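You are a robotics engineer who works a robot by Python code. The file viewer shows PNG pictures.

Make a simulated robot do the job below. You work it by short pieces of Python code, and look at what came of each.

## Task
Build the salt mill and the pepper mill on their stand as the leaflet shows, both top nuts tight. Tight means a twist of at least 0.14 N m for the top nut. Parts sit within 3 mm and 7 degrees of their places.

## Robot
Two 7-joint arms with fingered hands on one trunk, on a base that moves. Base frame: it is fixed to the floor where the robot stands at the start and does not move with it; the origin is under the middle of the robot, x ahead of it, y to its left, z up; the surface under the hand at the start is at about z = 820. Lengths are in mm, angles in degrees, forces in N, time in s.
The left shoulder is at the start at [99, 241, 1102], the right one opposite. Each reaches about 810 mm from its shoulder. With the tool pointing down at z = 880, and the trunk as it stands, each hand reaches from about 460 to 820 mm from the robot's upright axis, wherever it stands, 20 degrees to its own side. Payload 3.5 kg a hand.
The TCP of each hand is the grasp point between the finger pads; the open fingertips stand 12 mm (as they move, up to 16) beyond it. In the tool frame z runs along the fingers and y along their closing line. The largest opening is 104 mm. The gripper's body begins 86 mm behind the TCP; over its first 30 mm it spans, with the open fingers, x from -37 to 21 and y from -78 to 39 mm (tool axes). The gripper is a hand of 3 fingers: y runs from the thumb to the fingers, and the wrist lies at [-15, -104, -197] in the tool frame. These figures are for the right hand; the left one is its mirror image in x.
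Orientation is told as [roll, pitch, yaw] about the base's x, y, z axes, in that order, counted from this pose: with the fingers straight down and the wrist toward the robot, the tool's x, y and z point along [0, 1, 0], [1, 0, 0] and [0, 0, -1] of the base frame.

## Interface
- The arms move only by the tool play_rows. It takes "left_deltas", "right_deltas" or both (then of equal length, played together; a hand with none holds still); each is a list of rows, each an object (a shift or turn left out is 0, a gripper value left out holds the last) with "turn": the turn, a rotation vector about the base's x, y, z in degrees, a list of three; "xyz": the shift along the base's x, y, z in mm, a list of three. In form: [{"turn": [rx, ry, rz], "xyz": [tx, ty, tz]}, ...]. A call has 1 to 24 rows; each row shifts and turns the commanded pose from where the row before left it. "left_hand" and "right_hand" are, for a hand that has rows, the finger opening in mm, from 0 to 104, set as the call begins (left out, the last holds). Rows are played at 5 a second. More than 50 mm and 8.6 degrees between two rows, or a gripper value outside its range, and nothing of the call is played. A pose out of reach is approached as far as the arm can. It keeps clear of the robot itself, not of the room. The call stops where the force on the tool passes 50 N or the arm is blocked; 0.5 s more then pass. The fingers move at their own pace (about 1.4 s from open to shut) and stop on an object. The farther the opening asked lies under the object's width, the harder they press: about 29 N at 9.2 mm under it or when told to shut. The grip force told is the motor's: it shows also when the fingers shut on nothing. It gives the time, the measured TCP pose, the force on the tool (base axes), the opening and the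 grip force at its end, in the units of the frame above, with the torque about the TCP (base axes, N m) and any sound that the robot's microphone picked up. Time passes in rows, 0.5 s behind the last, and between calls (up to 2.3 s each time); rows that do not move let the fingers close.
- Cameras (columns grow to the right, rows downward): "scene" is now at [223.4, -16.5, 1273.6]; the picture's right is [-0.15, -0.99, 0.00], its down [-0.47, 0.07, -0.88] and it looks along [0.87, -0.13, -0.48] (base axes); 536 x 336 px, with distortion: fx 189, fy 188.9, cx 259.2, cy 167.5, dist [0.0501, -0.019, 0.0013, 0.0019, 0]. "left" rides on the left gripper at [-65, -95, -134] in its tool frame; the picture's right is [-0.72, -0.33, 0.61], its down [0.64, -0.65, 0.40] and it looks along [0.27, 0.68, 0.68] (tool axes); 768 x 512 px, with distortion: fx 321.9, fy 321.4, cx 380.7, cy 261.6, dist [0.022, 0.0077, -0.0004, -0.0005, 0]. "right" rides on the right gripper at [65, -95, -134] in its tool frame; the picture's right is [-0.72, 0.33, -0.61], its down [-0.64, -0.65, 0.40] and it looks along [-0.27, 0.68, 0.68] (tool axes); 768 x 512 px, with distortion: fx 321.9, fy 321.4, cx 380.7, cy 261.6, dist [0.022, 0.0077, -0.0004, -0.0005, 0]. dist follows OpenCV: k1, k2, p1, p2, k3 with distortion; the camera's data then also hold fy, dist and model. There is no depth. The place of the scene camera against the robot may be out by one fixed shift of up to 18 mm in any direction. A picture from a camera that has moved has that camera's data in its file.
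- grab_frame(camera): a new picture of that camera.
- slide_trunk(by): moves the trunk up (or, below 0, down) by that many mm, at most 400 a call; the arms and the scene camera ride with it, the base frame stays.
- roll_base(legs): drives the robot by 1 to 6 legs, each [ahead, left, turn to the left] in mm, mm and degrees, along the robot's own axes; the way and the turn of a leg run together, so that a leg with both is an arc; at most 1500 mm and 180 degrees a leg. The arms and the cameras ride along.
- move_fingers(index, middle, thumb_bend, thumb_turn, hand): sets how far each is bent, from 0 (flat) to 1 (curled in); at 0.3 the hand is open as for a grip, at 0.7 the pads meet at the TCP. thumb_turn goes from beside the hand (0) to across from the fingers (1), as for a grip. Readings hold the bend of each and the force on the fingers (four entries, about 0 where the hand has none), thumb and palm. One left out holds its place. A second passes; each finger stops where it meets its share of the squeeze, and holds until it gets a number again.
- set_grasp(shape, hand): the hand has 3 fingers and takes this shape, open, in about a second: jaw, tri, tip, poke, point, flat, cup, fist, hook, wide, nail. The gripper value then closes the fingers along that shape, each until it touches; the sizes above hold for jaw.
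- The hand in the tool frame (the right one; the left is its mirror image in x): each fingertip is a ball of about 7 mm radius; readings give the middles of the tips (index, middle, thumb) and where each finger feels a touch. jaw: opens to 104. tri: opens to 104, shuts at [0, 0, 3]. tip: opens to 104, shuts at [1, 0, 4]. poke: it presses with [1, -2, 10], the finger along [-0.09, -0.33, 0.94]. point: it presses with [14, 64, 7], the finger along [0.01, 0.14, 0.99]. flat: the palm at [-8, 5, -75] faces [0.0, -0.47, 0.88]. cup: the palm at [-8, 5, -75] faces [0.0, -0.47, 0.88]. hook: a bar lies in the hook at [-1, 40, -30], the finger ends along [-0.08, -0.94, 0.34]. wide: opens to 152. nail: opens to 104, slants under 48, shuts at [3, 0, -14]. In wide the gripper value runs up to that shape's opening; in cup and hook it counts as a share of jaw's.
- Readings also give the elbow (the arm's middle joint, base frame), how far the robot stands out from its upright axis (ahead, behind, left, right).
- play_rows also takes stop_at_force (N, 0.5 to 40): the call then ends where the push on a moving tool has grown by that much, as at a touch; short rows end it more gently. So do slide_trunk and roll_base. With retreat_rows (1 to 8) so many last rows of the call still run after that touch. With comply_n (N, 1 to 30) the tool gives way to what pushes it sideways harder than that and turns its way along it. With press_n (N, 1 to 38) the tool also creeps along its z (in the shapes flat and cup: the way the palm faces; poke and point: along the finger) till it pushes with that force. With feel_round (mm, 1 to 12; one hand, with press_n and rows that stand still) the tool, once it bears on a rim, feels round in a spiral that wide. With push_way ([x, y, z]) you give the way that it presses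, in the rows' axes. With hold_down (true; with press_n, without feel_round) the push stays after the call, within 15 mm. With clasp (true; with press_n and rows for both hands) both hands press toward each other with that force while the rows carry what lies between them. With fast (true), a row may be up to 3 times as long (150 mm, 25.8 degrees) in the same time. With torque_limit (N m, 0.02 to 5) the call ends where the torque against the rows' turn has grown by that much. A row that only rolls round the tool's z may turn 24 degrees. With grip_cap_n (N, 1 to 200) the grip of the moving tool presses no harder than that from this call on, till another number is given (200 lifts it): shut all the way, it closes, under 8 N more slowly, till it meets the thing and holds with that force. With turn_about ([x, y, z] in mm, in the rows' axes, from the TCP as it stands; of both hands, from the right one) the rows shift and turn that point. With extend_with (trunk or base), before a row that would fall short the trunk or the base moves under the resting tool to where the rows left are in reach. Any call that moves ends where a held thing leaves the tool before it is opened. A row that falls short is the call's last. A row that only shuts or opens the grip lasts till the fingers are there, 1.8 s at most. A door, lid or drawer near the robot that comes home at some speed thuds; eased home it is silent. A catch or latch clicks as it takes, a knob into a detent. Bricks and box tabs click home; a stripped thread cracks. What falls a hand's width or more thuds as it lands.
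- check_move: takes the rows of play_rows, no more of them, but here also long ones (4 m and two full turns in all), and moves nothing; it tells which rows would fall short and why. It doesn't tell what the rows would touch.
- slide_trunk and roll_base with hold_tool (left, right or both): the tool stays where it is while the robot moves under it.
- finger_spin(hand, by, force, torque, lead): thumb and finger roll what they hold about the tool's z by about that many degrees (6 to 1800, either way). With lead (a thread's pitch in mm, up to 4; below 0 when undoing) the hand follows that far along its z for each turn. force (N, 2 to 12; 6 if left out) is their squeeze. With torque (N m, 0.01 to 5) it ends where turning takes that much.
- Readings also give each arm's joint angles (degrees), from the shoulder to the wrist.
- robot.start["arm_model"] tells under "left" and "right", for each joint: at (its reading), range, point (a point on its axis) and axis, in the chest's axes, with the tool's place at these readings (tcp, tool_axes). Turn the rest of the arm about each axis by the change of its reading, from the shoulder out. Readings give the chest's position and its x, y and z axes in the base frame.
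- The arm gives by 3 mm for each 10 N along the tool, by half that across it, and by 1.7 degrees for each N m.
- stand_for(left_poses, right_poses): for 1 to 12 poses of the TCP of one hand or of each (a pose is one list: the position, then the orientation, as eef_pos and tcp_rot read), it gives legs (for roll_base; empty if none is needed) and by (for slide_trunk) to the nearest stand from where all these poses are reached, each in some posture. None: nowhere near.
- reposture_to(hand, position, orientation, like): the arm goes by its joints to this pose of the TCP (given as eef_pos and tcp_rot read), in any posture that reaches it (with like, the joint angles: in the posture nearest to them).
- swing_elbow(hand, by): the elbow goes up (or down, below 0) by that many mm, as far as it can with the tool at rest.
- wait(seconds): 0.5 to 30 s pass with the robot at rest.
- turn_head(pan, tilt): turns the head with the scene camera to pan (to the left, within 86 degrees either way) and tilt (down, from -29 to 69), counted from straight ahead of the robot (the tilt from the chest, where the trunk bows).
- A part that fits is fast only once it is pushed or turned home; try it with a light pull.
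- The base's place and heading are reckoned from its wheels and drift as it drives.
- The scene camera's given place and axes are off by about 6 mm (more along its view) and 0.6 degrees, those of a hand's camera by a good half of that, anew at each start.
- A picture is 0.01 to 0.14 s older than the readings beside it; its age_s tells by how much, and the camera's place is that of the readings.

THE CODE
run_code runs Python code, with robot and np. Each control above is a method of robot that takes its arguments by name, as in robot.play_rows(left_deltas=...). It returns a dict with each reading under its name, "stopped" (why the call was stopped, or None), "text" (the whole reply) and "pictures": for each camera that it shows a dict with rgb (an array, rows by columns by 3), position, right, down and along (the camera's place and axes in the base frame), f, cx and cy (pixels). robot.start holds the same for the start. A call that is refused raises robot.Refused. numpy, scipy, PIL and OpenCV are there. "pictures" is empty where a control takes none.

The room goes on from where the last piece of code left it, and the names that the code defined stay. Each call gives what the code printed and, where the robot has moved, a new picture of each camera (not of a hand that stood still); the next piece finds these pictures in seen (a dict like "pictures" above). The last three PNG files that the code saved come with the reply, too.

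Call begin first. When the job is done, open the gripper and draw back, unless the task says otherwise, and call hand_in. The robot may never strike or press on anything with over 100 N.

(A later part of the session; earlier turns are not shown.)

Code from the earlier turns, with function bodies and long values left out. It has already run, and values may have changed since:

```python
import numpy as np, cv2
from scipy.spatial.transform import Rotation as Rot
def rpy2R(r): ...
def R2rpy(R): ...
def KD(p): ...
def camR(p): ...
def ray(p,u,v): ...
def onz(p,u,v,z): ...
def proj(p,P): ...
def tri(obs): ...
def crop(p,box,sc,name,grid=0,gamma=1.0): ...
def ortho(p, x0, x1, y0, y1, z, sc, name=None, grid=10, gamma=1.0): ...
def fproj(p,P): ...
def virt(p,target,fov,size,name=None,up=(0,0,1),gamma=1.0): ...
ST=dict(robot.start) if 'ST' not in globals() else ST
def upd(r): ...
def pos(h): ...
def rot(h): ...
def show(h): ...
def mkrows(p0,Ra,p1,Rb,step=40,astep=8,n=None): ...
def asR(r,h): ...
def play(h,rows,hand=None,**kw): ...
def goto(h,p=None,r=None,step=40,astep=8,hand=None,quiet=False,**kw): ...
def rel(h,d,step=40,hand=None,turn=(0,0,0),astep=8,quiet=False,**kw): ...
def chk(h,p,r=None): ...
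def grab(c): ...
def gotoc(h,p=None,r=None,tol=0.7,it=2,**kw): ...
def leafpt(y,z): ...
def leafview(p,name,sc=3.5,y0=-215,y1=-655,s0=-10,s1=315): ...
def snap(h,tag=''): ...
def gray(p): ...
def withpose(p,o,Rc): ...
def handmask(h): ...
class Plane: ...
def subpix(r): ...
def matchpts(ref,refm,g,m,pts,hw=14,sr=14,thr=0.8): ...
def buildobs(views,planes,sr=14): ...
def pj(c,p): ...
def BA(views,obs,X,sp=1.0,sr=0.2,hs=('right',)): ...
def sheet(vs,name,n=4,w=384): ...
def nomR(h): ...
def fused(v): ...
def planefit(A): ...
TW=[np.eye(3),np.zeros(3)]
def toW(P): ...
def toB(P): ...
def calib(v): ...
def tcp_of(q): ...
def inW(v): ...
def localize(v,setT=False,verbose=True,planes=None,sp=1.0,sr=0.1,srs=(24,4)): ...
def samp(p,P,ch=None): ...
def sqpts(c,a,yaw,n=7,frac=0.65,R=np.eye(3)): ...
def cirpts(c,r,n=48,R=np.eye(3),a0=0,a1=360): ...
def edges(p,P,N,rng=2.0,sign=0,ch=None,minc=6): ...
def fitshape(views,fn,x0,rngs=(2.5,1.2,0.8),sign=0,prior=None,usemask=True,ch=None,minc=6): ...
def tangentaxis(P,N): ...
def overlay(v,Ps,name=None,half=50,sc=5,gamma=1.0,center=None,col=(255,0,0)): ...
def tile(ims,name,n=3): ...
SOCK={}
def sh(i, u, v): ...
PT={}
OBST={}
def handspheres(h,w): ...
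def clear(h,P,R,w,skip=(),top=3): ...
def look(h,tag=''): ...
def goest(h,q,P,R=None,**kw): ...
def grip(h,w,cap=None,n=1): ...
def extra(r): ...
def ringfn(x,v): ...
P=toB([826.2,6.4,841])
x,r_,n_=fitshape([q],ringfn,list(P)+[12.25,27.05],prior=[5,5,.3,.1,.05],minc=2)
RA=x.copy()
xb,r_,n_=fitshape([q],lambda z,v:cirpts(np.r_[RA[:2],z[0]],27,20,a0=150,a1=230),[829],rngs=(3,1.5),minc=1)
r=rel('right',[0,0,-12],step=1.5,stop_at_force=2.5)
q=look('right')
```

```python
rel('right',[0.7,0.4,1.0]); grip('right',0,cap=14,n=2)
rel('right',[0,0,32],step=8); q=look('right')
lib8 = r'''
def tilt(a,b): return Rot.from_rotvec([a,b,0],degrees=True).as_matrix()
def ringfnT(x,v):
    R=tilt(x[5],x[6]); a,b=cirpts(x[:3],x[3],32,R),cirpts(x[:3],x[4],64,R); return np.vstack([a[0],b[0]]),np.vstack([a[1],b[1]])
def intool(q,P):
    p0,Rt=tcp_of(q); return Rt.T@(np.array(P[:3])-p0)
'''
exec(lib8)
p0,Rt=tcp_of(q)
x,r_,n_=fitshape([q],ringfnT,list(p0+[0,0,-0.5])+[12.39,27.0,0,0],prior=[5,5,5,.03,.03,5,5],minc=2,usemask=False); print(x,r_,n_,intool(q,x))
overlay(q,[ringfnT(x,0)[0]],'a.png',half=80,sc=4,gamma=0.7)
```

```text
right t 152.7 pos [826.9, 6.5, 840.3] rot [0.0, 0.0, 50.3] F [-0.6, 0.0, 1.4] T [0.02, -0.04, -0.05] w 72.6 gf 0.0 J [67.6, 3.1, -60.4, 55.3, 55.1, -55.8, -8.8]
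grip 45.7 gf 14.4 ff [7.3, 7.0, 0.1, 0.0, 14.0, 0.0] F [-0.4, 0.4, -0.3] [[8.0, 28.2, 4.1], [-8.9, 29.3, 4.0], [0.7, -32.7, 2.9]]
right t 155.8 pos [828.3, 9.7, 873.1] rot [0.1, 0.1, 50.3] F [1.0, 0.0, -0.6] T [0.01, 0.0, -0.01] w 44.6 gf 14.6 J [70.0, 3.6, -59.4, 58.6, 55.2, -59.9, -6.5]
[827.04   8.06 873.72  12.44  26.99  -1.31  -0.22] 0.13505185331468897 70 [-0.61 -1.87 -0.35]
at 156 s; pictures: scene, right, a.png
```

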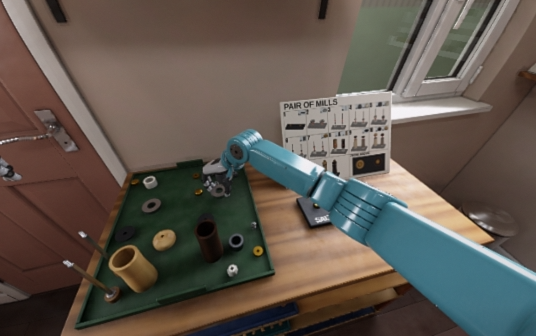

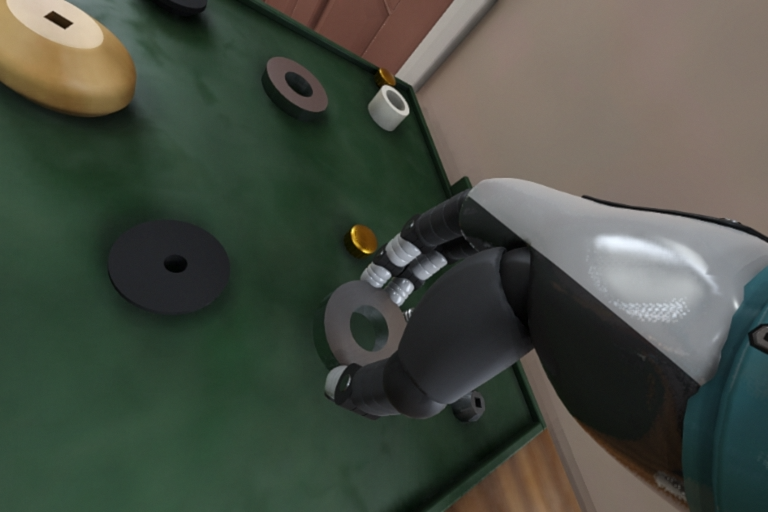

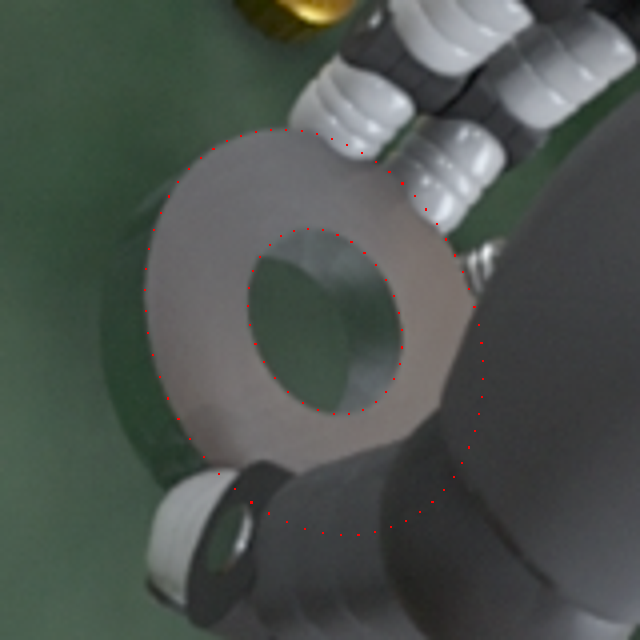

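```python
del OBST['ringA']
rel('right',[0,0,110],quiet=True)
goto('right',[740,-250,980],[0,0,15],quiet=True)
T=toB(SOCK['pepper'][:3])
goto('right',T+[2,0,90],[0,0,-5],quiet=True)
goto('right',T+[2,0,22],[0,0,-5],step=25)
def ringmeas(h,x0,r1=12.44,r2=27.0,name='a.png',half=80):
    q=localize(snap(h),setT=True); p0,Rt=tcp_of(q)
    x,r_,n_=fitshape([q],ringfnT,list(p0+Rt@np.array(x0))+[r1,r2,0,0],prior=[5,5,1,.03,.03,3,3],minc=2,usemask=False); print('part',x,round(r_,2),n_,'tool',intool(q,x))
    overlay(q,[ringfnT(x,0)[0]],name,half=half,sc=4,gamma=0.7).save(name)
    return q,x
q,x=ringmeas('right',[-0.6,-1.9,-0.35]); print(SOCK['pepper'][:3]-x[:3])
```

```text
right t 163.2 pos [746.2, -413.9, 879.9] rot [-0.1, 0.0, -5.1] F [-0.1, -0.4, -0.2] T [-0.01, -0.03, -0.02] w 44.4 gf 14.1 J [43.0, 65.0, -41.0, 103.7, 46.8, -61.5, 39.4]
loc right n 124 med 0.04 d [ 0.96  0.06 -0.21 -0.01  0.01  0.06]
part [ 744.3  -416.07  879.38   12.43   27.     -0.42   -0.2 ] 0.12 74 tool [-0.98 -1.4   0.66]
[ -2.78   0.86 -22.69]
at 164 s; pictures: scene, right, a.png
```

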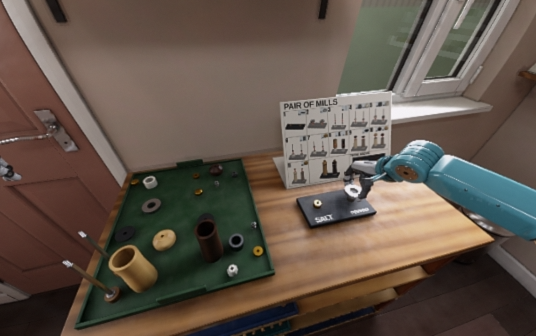

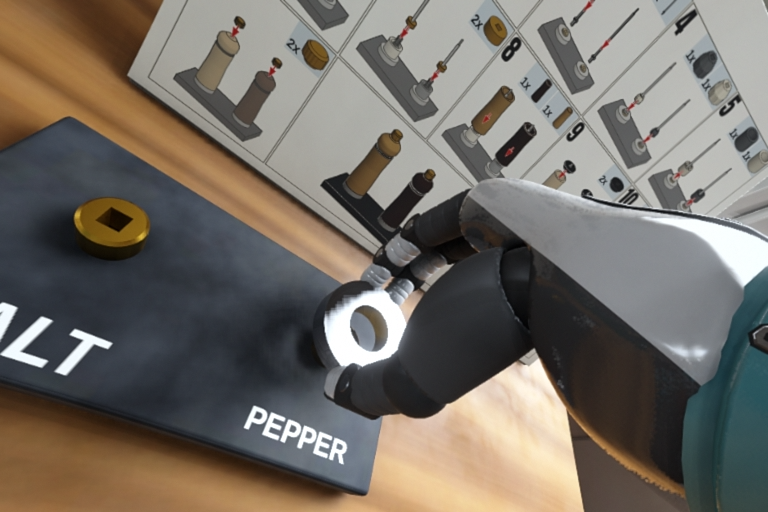

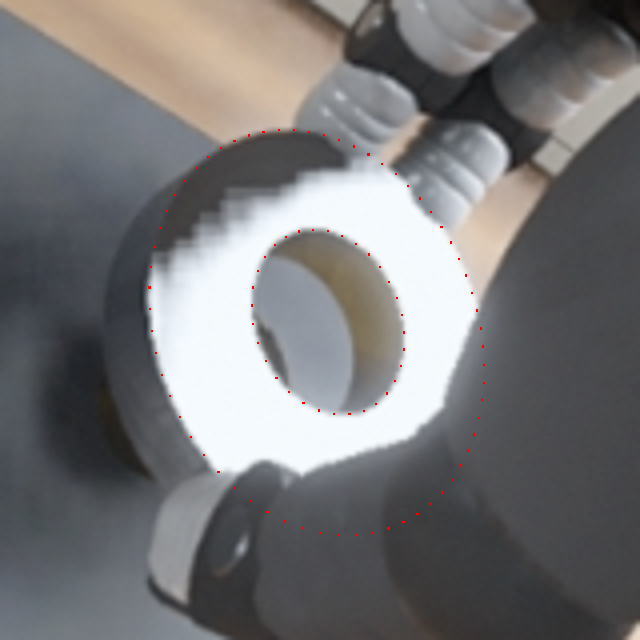

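```python
def relW(h,d,**kw): return rel(h,TW[0].T@np.array(d,float),**kw)
off=np.array([-0.85,-1.57,0.3])
def partW(q,off): p0,Rt=tcp_of(q); return p0+Rt@np.array(off)
def servo(h,off,target,it=4,tol=0.2,verbose=True):
    for i in range(it):
        q=localize(snap(h),setT=True,verbose=False); e=np.array(target)-partW(q,off)
        if verbose: print('err',e,'rot',R2rpy(tcp_of(q)[1]),q['ok'])
        if np.hypot(e[0],e[1])<tol and abs(e[2])<0.7: break
        if i<it-1: relW(h,e,step=10,quiet=True)
    return q
q=servo('right',off,[*SOCK['pepper'][:2],871])
r=rel('right',[0,0,-20],step=2,stop_at_force=4); print(extra(r))
q=localize(snap('right')); print(partW(q,off),ST['right_force'])
```

```text
err [-2.56  0.65 -8.68] rot [-0.13 -0.12 -5.17] True
err [ 1.44 -0.43  1.31] rot [-0.12 -0.13 -5.17] True
err [ 0.37 -0.27 -0.59] rot [-0.12 -0.13 -5.17] True
err [-0.64 -0.11 -0.37] rot [-0.12 -0.12 -5.18] True
right t 169.7 pos [744.9, -414.1, 851.5] rot [-0.1, -0.2, -5.3] F [-0.1, 0.5, 2.0] T [-0.01, 0.02, -0.02] w 44.5 gf 14.6 J [40.1, 63.7, -41.8, 101.7, 44.0, -57.8, 40.0]
['right_touch: [[6.8, 23.3, 4.5], [-7.9, 24.1, 4.7], [0.2, -29.5, 3.2]]', "right joints allow a turn about the tool's z of: [150.0, -110.0]"]
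loc right n 96 med 0.06 d [ 0.55 -0.24 -0.04  0.05  0.04 -0.05]
[ 742.54 -416.27  852.04] [-0.6, 0.5, 2.9]
at 170 s; pictures: scene, right
```

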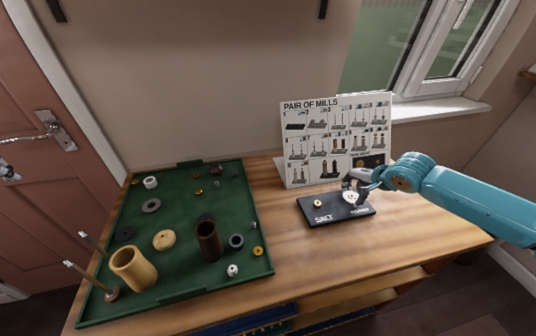

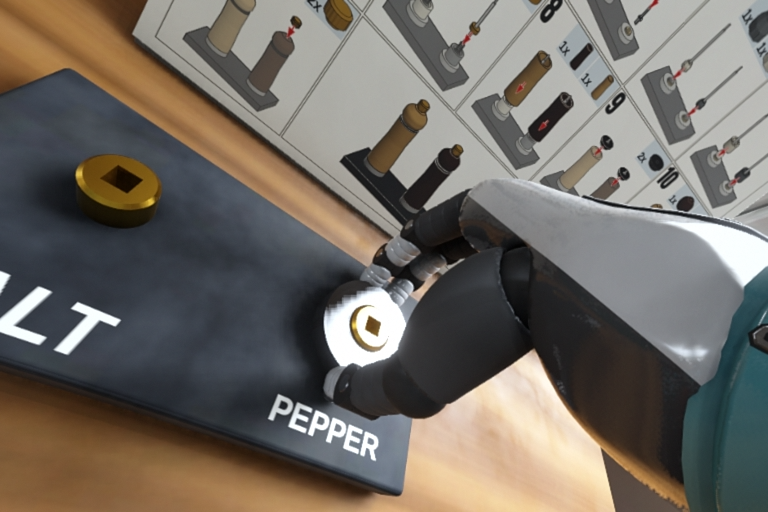

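```python
grip('right',72,n=2); rel('right',[0,0,60],step=15,quiet=True)
q=localize(snap('right')); x,r_,n_=fitshape([q],lambda x,v:cirpts(x[:3],27),[*SOCK['pepper'][:2],852.7],prior=[3,3,.1]); print('ring',x)
prev=tcp_of(q)[0]
for d in ([0,0,0],[0,0,0],[0.5,0,0],[0.5,0,0],[0.5,0,0],[-0.5,0,0],[-0.5,0,0],[0,0.5,0],[0,0.5,0],[0,-0.5,0],[0,0,-3],[0,0,-3],[0,0,-3],[0,0,3],[0,0,0]):
    rel('right',d,quiet=True); q=localize(snap('right'),verbose=False); p_=tcp_of(q)[0]; print(d,p_-prev); prev=p_
```

```text
grip 69.6 gf 1.0 ff [0.0, 0.4, 0.1, 0.0, 2.2, 0.0] F [1.0, -0.4, 2.5] [[8.8, 39.5, 3.8], [-9.0, 46.7, 4.4], [-0.2, -40.5, 3.1]]
loc right n 139 med 0.04 d [-0.33 -0.14  0.19 -0.01 -0.02 -0.04]
ring [ 741.58 -415.65  852.75]
[0, 0, 0] [-0.04  0.07 -0.14]
[0, 0, 0] [ 0.02 -0.06  0.03]
[0.5, 0, 0] [-0.   -0.01  0.  ]
[0.5, 0, 0] [ 1.04 -0.08 -0.  ]
[0.5, 0, 0] [ 1.   -0.09  0.03]
[-0.5, 0, 0] [-0.63 -0.52 -0.61]
[-0.5, 0, 0] [0.01 0.02 1.06]
[0, 0.5, 0] [-0.03 -0.02 -1.05]
[0, 0.5, 0] [0.22 1.13 0.01]
[0, -0.5, 0] [-1.04  0.06 -0.02]
[0, 0, -3] [-0.05  0.09 -2.59]
[0, 0, -3] [-0.21 -0.97 -3.05]
[0, 0, -3] [ 0.08  0.09 -2.36]
[0, 0, 3] [-0.02 -0.06  3.05]
[0, 0, 0] [ 0.    0.08 -0.08]
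at 188 s; pictures: scene, right
```

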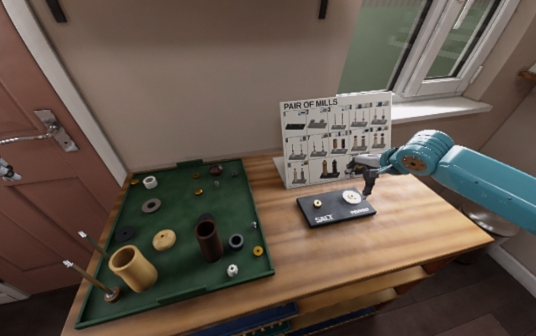

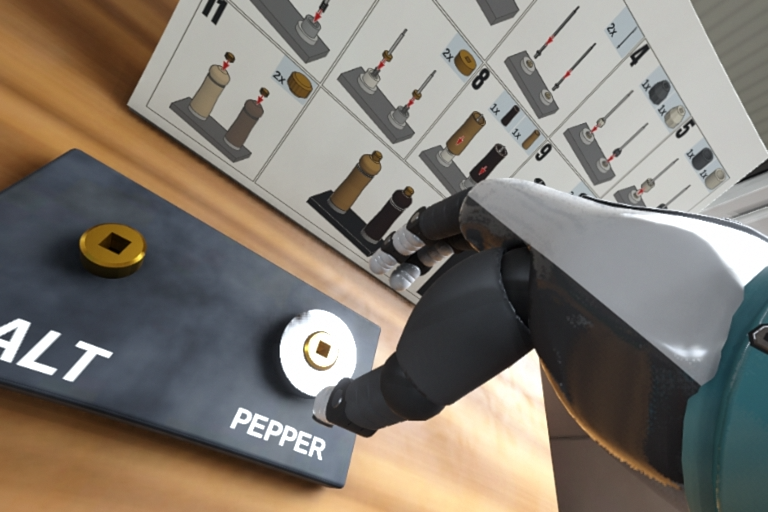

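```python
rel('right',[0,0,80],quiet=True); goto('right',[620,-480,1060],[0,0,0],quiet=True)
goto('left',[700,360,1120],[0,0,-30],quiet=True)
upd(robot.roll_base(legs=[[0,-100,0]])); print(ST['robot x, y, heading'])
q=localize(snap('right'),setT=True,sp=4,sr=1)
upd(robot.set_grasp(shape='tri',hand='left'))
P=toB(PT['ringB'][:3])
for yaw in (-30,-45,-60,-75): print(yaw,clear('left',PT['ringB'][:3],[0,0,yaw],72,skip=('ringB',)),chk('left',P,[0,0,yaw])[:150])
```

```text
[216.7, -122.2, -0.3]
loc right n 216 med 0.04 d [-1.16  0.91  0.32  0.05  0.01 -0.05]
-30 [(24.5, 'discB', 13), (47.7, 'shaftA', 22), (49.1, 'grW', 2)] every row is in reach
left fingertips at the last pose, as now bent (base frame): [[878.0, 187.0, 838.0], [888.0, 202.0, 837.0], [781.0, 253.0, 839.0]
-45 [(27.9, 'discB', 13), (42.0, 'shaftA', 22), (61.0, 'grW', 2)] every row is in reach
left fingertips at the last pose, as now bent (base frame): [[867.0, 177.0, 838.0], [880.0, 189.0, 837.0], [790.0, 266.0, 839.0]
-60 [(35.7, 'discB', 13), (54.8, 'shaftA', 22), (73.8, 'grW', 1)] every row is in reach
left fingertips at the last pose, as now bent (base frame): [[853.0, 169.0, 838.0], [869.0, 177.0, 837.0], [803.0, 275.0, 839.0]
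-75 [(46.0, 'discB', 13), (76.2, 'nutA', 8), (79.3, 'shaftA', 22)] left hand would fall short: row 8 (row 8: the arm is stretched; short by 11.0 mm and 1.0 degrees; the last pose is in reach with the trunk moved by -1
at 194 s; pictures: scene, right, left
```

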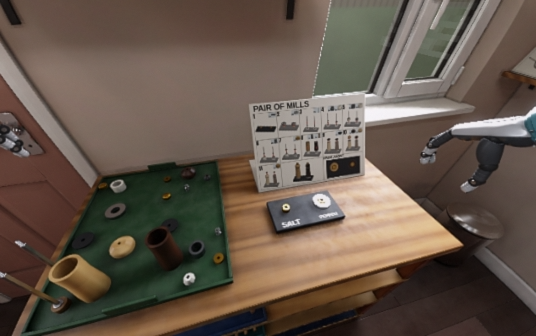

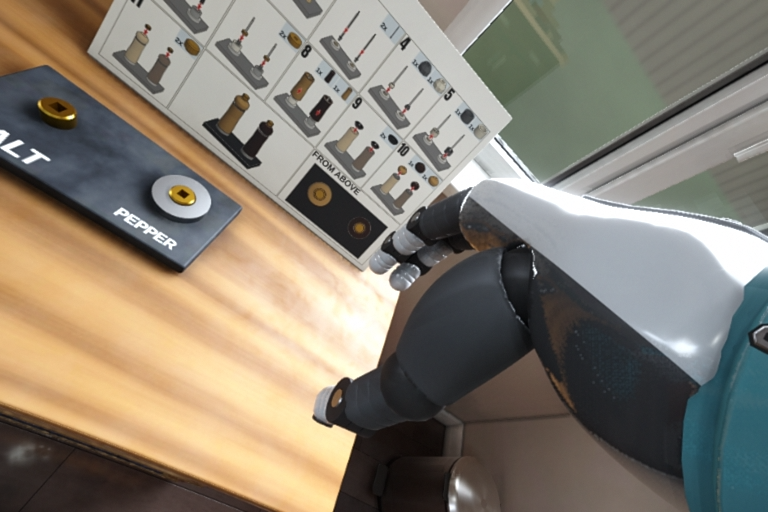

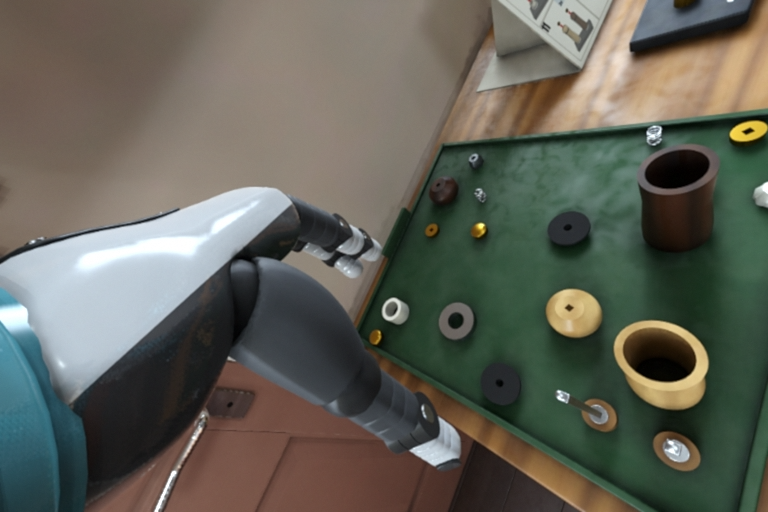

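```python
def armclear(h,dz=0):
    wr=toW(pos(h)+rot(h)@np.array([-15 if h=='right' else 15,-104,-197.]))+[0,0,dz]; el=toW(ST[h+'_elbow'])+[0,0,dz*0.6]
    C=wr+np.linspace(0,1,12)[:,None]*(el-wr); out=[]
    for k,(x,y,r,zt) in OBST.items():
        d=np.hypot(np.maximum(np.hypot(C[:,0]-x,C[:,1]-y)-r,0),np.maximum(C[:,2]-zt,0))-50; out.append((round(float(d.min())),k))
    return sorted(out)[:2],el
goto('left',P+[0,0,220],[0,0,-55],hand=72,quiet=True)
goto('left',P+[0,0,100],[0,0,-55]); print(armclear('left',-100))
```

```text
left t 196.7 pos [833.9, 223.8, 940.7] rot [0.0, 0.1, -54.9] F [0.2, -0.1, 0.9] T [0.0, 0.03, 0.01] w 72.6 gf 0.1 J [71.6, 42.4, -42.2, 55.4, 86.5, -78.3, -53.1]
([(18, 'shaftA'), (18, 'shaftB')], array([ 504.86,  304.22, 1040.51]))
at 197 s; pictures: scene, left
```

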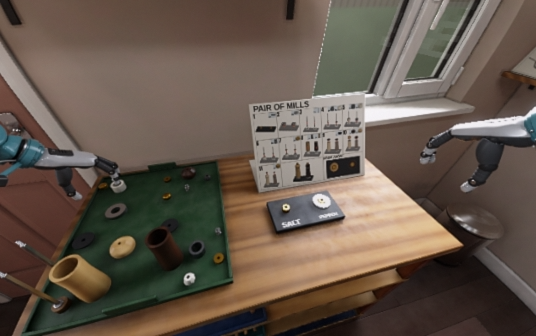

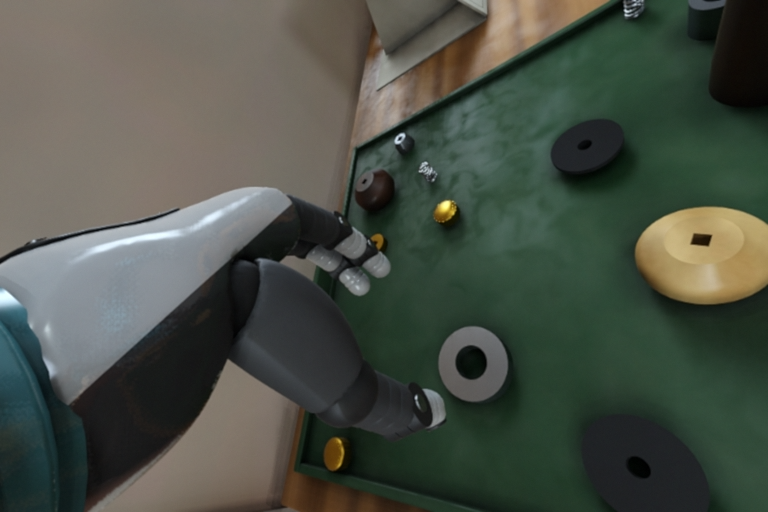

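```python
upd(robot.swing_elbow(hand='left',by=90)); show('left'); print(armclear('left',-100))
upd(robot.turn_head(pan=25,tilt=35))
goto('left',P+[0,0,40],[0,0,-55],step=20); print(armclear('left',-40))
q=look('left'); x,r_,n_=fitshape([q],ringfn,list(P)+[12.4,27.0],prior=[5,5,.3,.1,.05],minc=2); print(x,r_,n_,tcp_of(q)[0])
```

```text
left t 198.4 pos [834.2, 223.6, 940.7] rot [-0.2, -0.1, -55.2] F [0.7, -0.1, -0.6] T [0.04, 0.0, -0.02] w 72.9 gf 0.0 J [100.1, 48.1, -105.7, 55.0, 132.1, -57.5, -61.6]
([(51, 'shaftA'), (66, 'shaftB')], array([ 508.17,  319.12, 1127.51]))
left t 201.0 pos [833.2, 223.1, 880.9] rot [-0.2, -0.1, -55.2] F [-0.1, 0.4, -0.6] T [0.01, 0.0, 0.02] w 72.9 gf 0.0 J [91.2, 45.7, -102.1, 50.2, 132.8, -54.0, -67.0]
([(48, 'shaftA'), (63, 'shaftB')], array([ 512.96,  309.12, 1127.31]))
[832.15 223.04 840.75  12.32  27.01] 0.06538490619090218 42 [833.38 222.97 881.28]
at 202 s; pictures: scene, left
```

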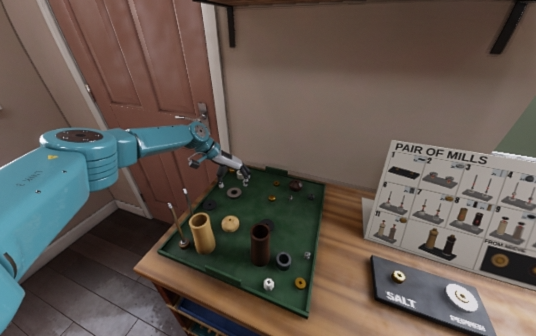

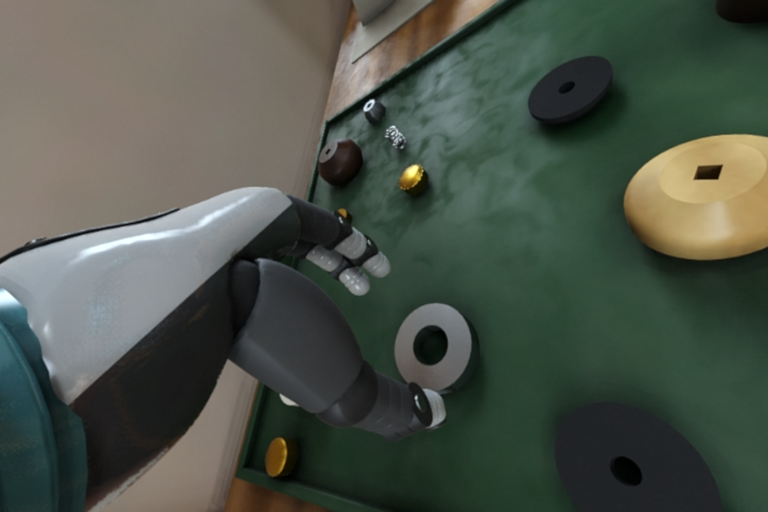

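```python
Rt=rpy2R([0,0,-55])
goest('left',q,np.r_[x[:2],848]+1.3*Rt[:,1],Rt,step=15)
r=rel('left',[0,0,-6.5],step=1.7,stop_at_force=2.5)
grip('left',0,cap=14,n=2)
rel('left',[0,0,32],step=8,quiet=True); q=look('left'); p0,Rt=tcp_of(q)
x,r_,n_=fitshape([q],ringfnT,list(p0+Rt@[0,-1.5,0.5])+[12.39,27.0,0,0],prior=[5,5,1,.03,.03,5,5],minc=2,usemask=False); print(x,r_,n_,intool(q,x))
overlay(q,[ringfnT(x,0)[0]],'a.png',half=80,sc=4,gamma=0.7); offL=intool(q,x)
rel('left',[0,0,160]); print(armclear('left')); del OBST['ringB']
```

```text
left t 203.7 pos [831.7, 224.0, 843.6] rot [-0.2, 0.0, -54.7] F [-0.2, -0.7, 0.2] T [0.02, 0.02, -0.01] w 72.9 gf 0.1 J [87.1, 43.7, -103.1, 46.6, 136.4, -51.2, -71.5]
grip 46.5 gf 13.7 ff [6.3, 6.8, 0.1, 0.1, 12.8, 0.1] F [0.6, 0.5, -0.1] [[-8.8, 28.5, 3.3], [8.7, 28.9, 3.6], [-0.5, -32.8, 2.7]]
[830.72 225.83 872.37  12.41  26.99   0.53   0.45] 0.12485954392113152 75 [-0.08 -2.2   1.8 ]
left t 208.4 pos [832.7, 224.6, 1034.0] rot [-0.1, -0.2, -54.5] F [-0.8, 1.1, -0.4] T [-0.02, 0.03, -0.02] w 45.2 gf 14.5 J [110.2, 48.9, -104.8, 56.1, 129.1, -66.2, -54.4]
([(186, 'shaftA'), (186, 'shaftB')], array([ 501.27,  322.52, 1227.51]))
at 208 s; pictures: scene, left, a.png
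```

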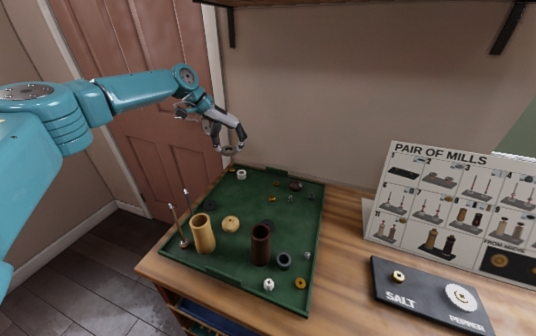

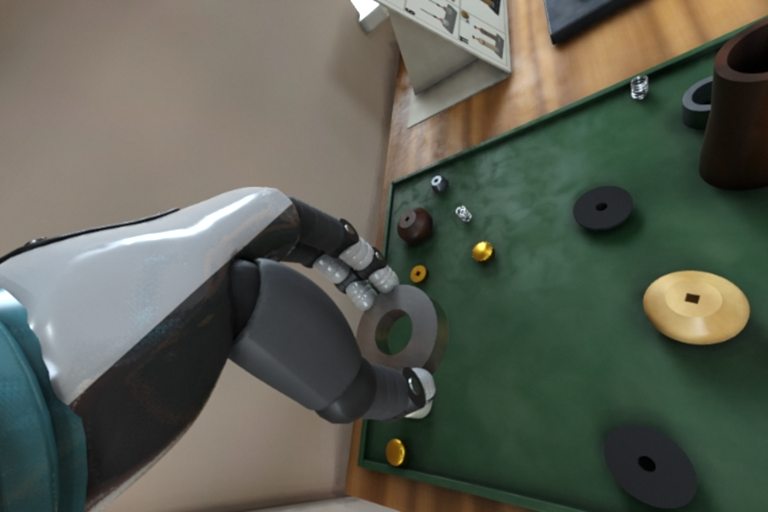

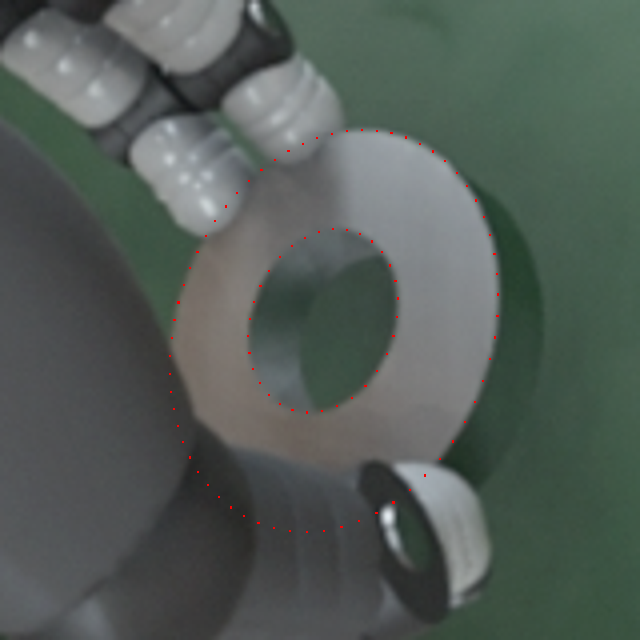

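```python
upd(robot.turn_head(pan=-10,tilt=38))
T=toB(SOCK['salt'][:3])
print(chk('left',T+[0,0,-5],[0,0,-35])[:200])
goto('left',[750,-100,1020],[0,0,-40],quiet=True)
goto('left',T+[0,0,100],[0,0,-35]); print(armclear('left',-100))
goto('left',T+[0,0,28],[0,0,-35],step=20); print(armclear('left',-30))
q,x=ringmeas('left',offL); print(SOCK['salt'][:3]-x[:3])
```

```text
every row is in reach
left fingertips at the last pose, as now bent (base frame): [[754.0, -319.0, 848.0], [765.0, -304.0, 848.0], [709.0, -276.0, 849.0]]
left t 213.9 pos [740.3, -296.6, 957.6] rot [0.0, 0.1, -35.5] F [0.0, -0.9, -0.3] T [0.0, 0.0, 0.0] w 45.1 gf 13.6 J [106.0, -9.6, -107.0, 70.6, 72.4, -50.9, 56.9]
([(142, 'bodyD'), (197, 'sprA')], array([ 578.12,   34.38, 1158.71]))
left t 215.2 pos [735.5, -294.5, 883.3] rot [-0.3, -0.2, -34.7] F [-0.6, 0.7, -0.5] T [-0.04, 0.02, -0.01] w 45.1 gf 13.7 J [89.1, -8.5, -99.6, 68.5, 53.9, -54.6, 56.6]
([(114, 'bodyD'), (165, 'bodyL')], array([ 574.12,   41.58, 1115.81]))
loc left n 132 med 0.07 d [-0.21  0.51 -0.68  0.1  -0.05 -0.02]
part [ 731.46 -292.9   881.3    12.43   27.01   -0.2     1.19] 0.11 77 tool [ 0.11 -2.42  1.47]
[  2.59  -2.63 -24.71]
at 216 s; pictures: scene, left, a.png
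```

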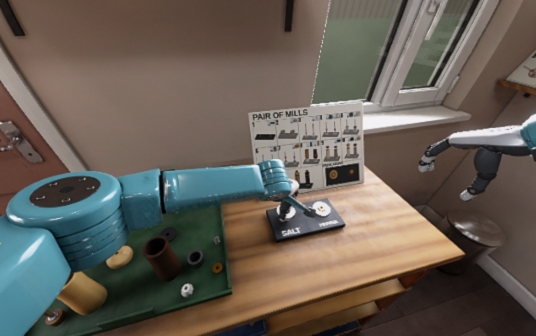

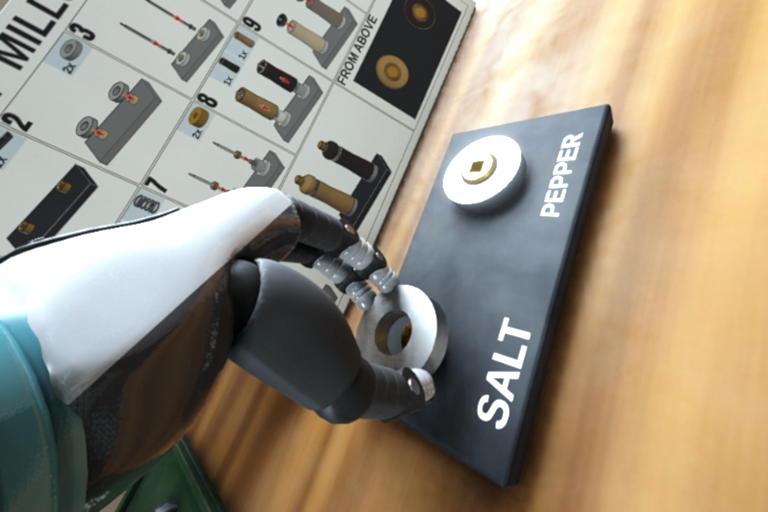

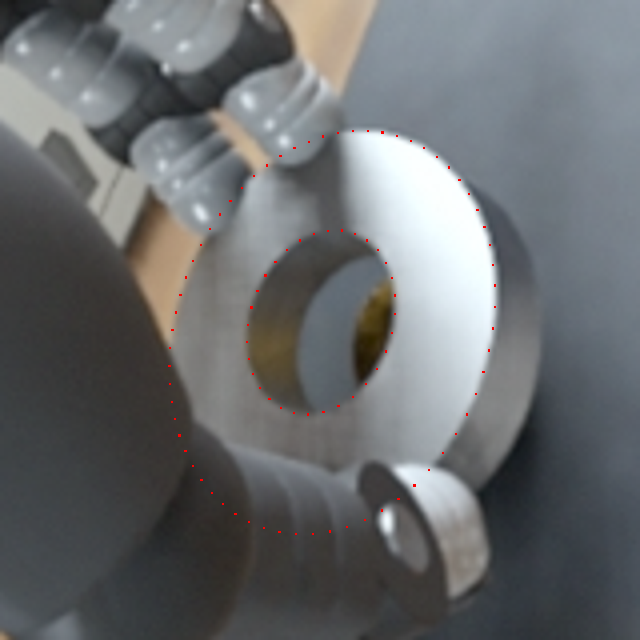

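```python
off=intool(q,x)
q=servo('left',off,[*SOCK['salt'][:2],871],it=3,tol=0.6)
r=rel('left',[0,0,-20],step=2,stop_at_force=4)
q=localize(snap('left')); print(partW(q,off),ST['left_force'])
```

```text
err [  2.57  -2.6  -10.46] rot [ -0.2   -0.13 -34.74] True
err [ 2.66 -0.91  1.44] rot [ -0.2   -0.12 -34.74] True
err [0.88 0.51 0.66] rot [ -0.2   -0.13 -34.75] True
STOPPED: stopped in row 10 (left hand): the force on the tool changed by as much as was asked; the commanded pose now lies on the row's line, as far along as the tool got
left t 221.4 pos [736.8, -298.5, 854.0] rot [-0.3, -0.2, -34.7] F [-0.2, 0.7, 1.7] T [-0.05, -0.05, -0.02] w 45.3 gf 14.1 J [80.4, -9.6, -92.6, 64.2, 45.7, -56.3, 51.3]
loc left n 105 med 0.07 d [ 0.17 -0.17  0.09  0.04 -0.01  0.  ]
[ 733.56 -296.75  853.29] [-0.2, -0.2, 0.9]
at 222 s; pictures: scene, left
```

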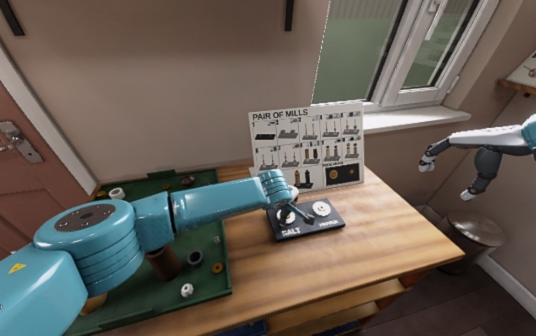

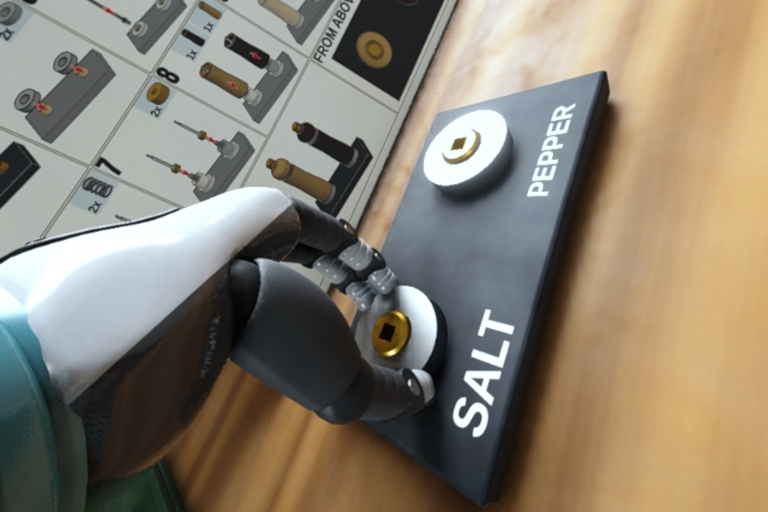

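```python
grip('left',72,n=2); rel('left',[0,0,50],step=15,quiet=True)
q=localize(snap('left'),setT=True); 
for k in SOCK:
    x,r_,n_=fitshape([q],lambda x,v:cirpts(x[:3],27),[*SOCK[k][:2],852.7],prior=[3,3,.1]); print('ring',k,x)
OBST['shaftB']=(589,244.5,5,1004)
goto('left',[720,-200,1070],[0,0,-30],quiet=True,hand=10)
goto('left',[700,320,1080],[0,0,0],quiet=True)
SV=[]
for Pw,r_ in [([700,310,1000],[0,0,0]),([650,330,1000],[0,0,-10]),([680,340,990],[0,-10,-45])]:
    print(clear('left',Pw,r_,10),chk('left',toB(Pw),r_)[:100])
```

```text
grip 72.2 gf 0.1 ff [0.1, 0.1, 0.0, 0.0, 0.1, 0.1] F [0.2, -0.3, 0.2] [[-9.0, 43.3, 4.5], [8.3, 42.4, 3.8], [-0.1, -44.1, 3.1]]
loc left n 149 med 0.07 d [ 0.97 -0.24  0.24  0.02 -0.01 -0.03]
ring salt [ 733.91 -296.18  852.73]
ring pepper [ 740.4  -414.38  854.93]
[(60.6, 'shaftA', 14), (90.9, 'shaftB', 16), (119.3, 'bodyL', 12)] every row is in reach
left fingertips at the last pose, as now bent (base frame): [[713.0, 303.0, 99
[(60.9, 'shaftA', 7), (84.7, 'shaftB', 15), (115.7, 'bodyL', 6)] every row is in reach
left fingertips at the last pose, as now bent (base frame): [[661.0, 321.0, 99
[(71.4, 'shaftA', 8), (110.1, 'shaftB', 7), (125.5, 'bodyL', 6)] every row is in reach
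left fingertips at the last pose, as now bent (base frame): [[684.0, 327.0, 98
at 230 s; pictures: scene, left
```

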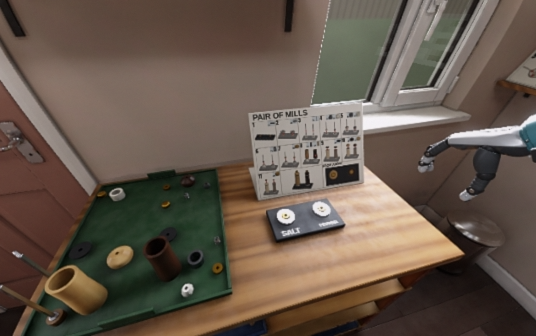

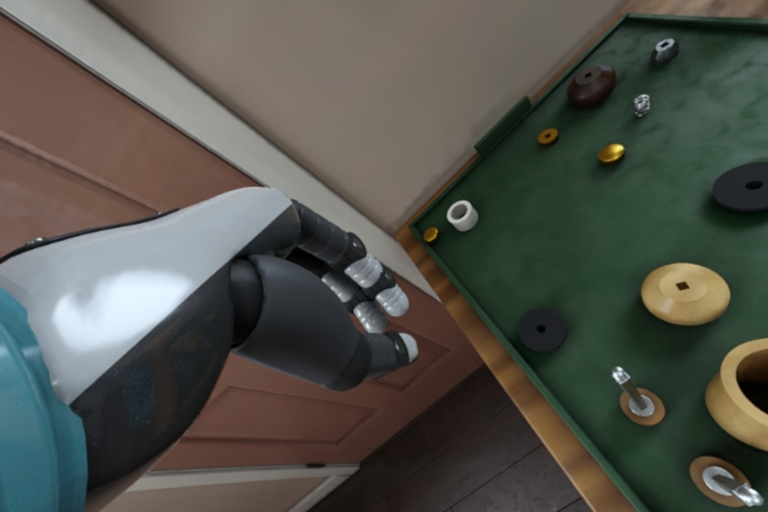

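```python
for Pw,r_ in [([680,320,990],[0,0,0]),([630,330,990],[0,0,-10]),([660,350,985],[0,-10,-45])]:
    print(clear('left',Pw,r_,10))
    goto('left',toB(Pw),r_,quiet=True,step=25); SV.append(inW(snap('left'))); print(armclear('left'))
ims=[]
for c in ([643,247.4,990],[589,244.5,990]):
    for v in SV: ims.append(overlay(v,[np.array([c])],half=45,sc=5,gamma=0.7))
tile(ims,'a.png',3)
sheet(SV,'b.png',2,768)
```

```text
[(59.3, 'shaftA', 15), (80.7, 'shaftB', 16), (114.9, 'bodyL', 12)]
([(153, 'shaftB'), (162, 'shaftA')], array([ 311.02,  416.64, 1189.35]))
[(56.4, 'shaftA', 8), (75.7, 'shaftB', 15), (106.4, 'bodyL', 6)]
([(172, 'shaftB'), (190, 'shaftA')], array([ 256.52,  416.5 , 1208.75]))
[(71.4, 'shaftA', 8), (101.9, 'shaftB', 8), (125.1, 'bodyL', 6)]
([(210, 'shaftB'), (216, 'shaftA')], array([ 296.43,  419.05, 1191.55]))
at 235 s; pictures: scene, left, a.png, b.png
```

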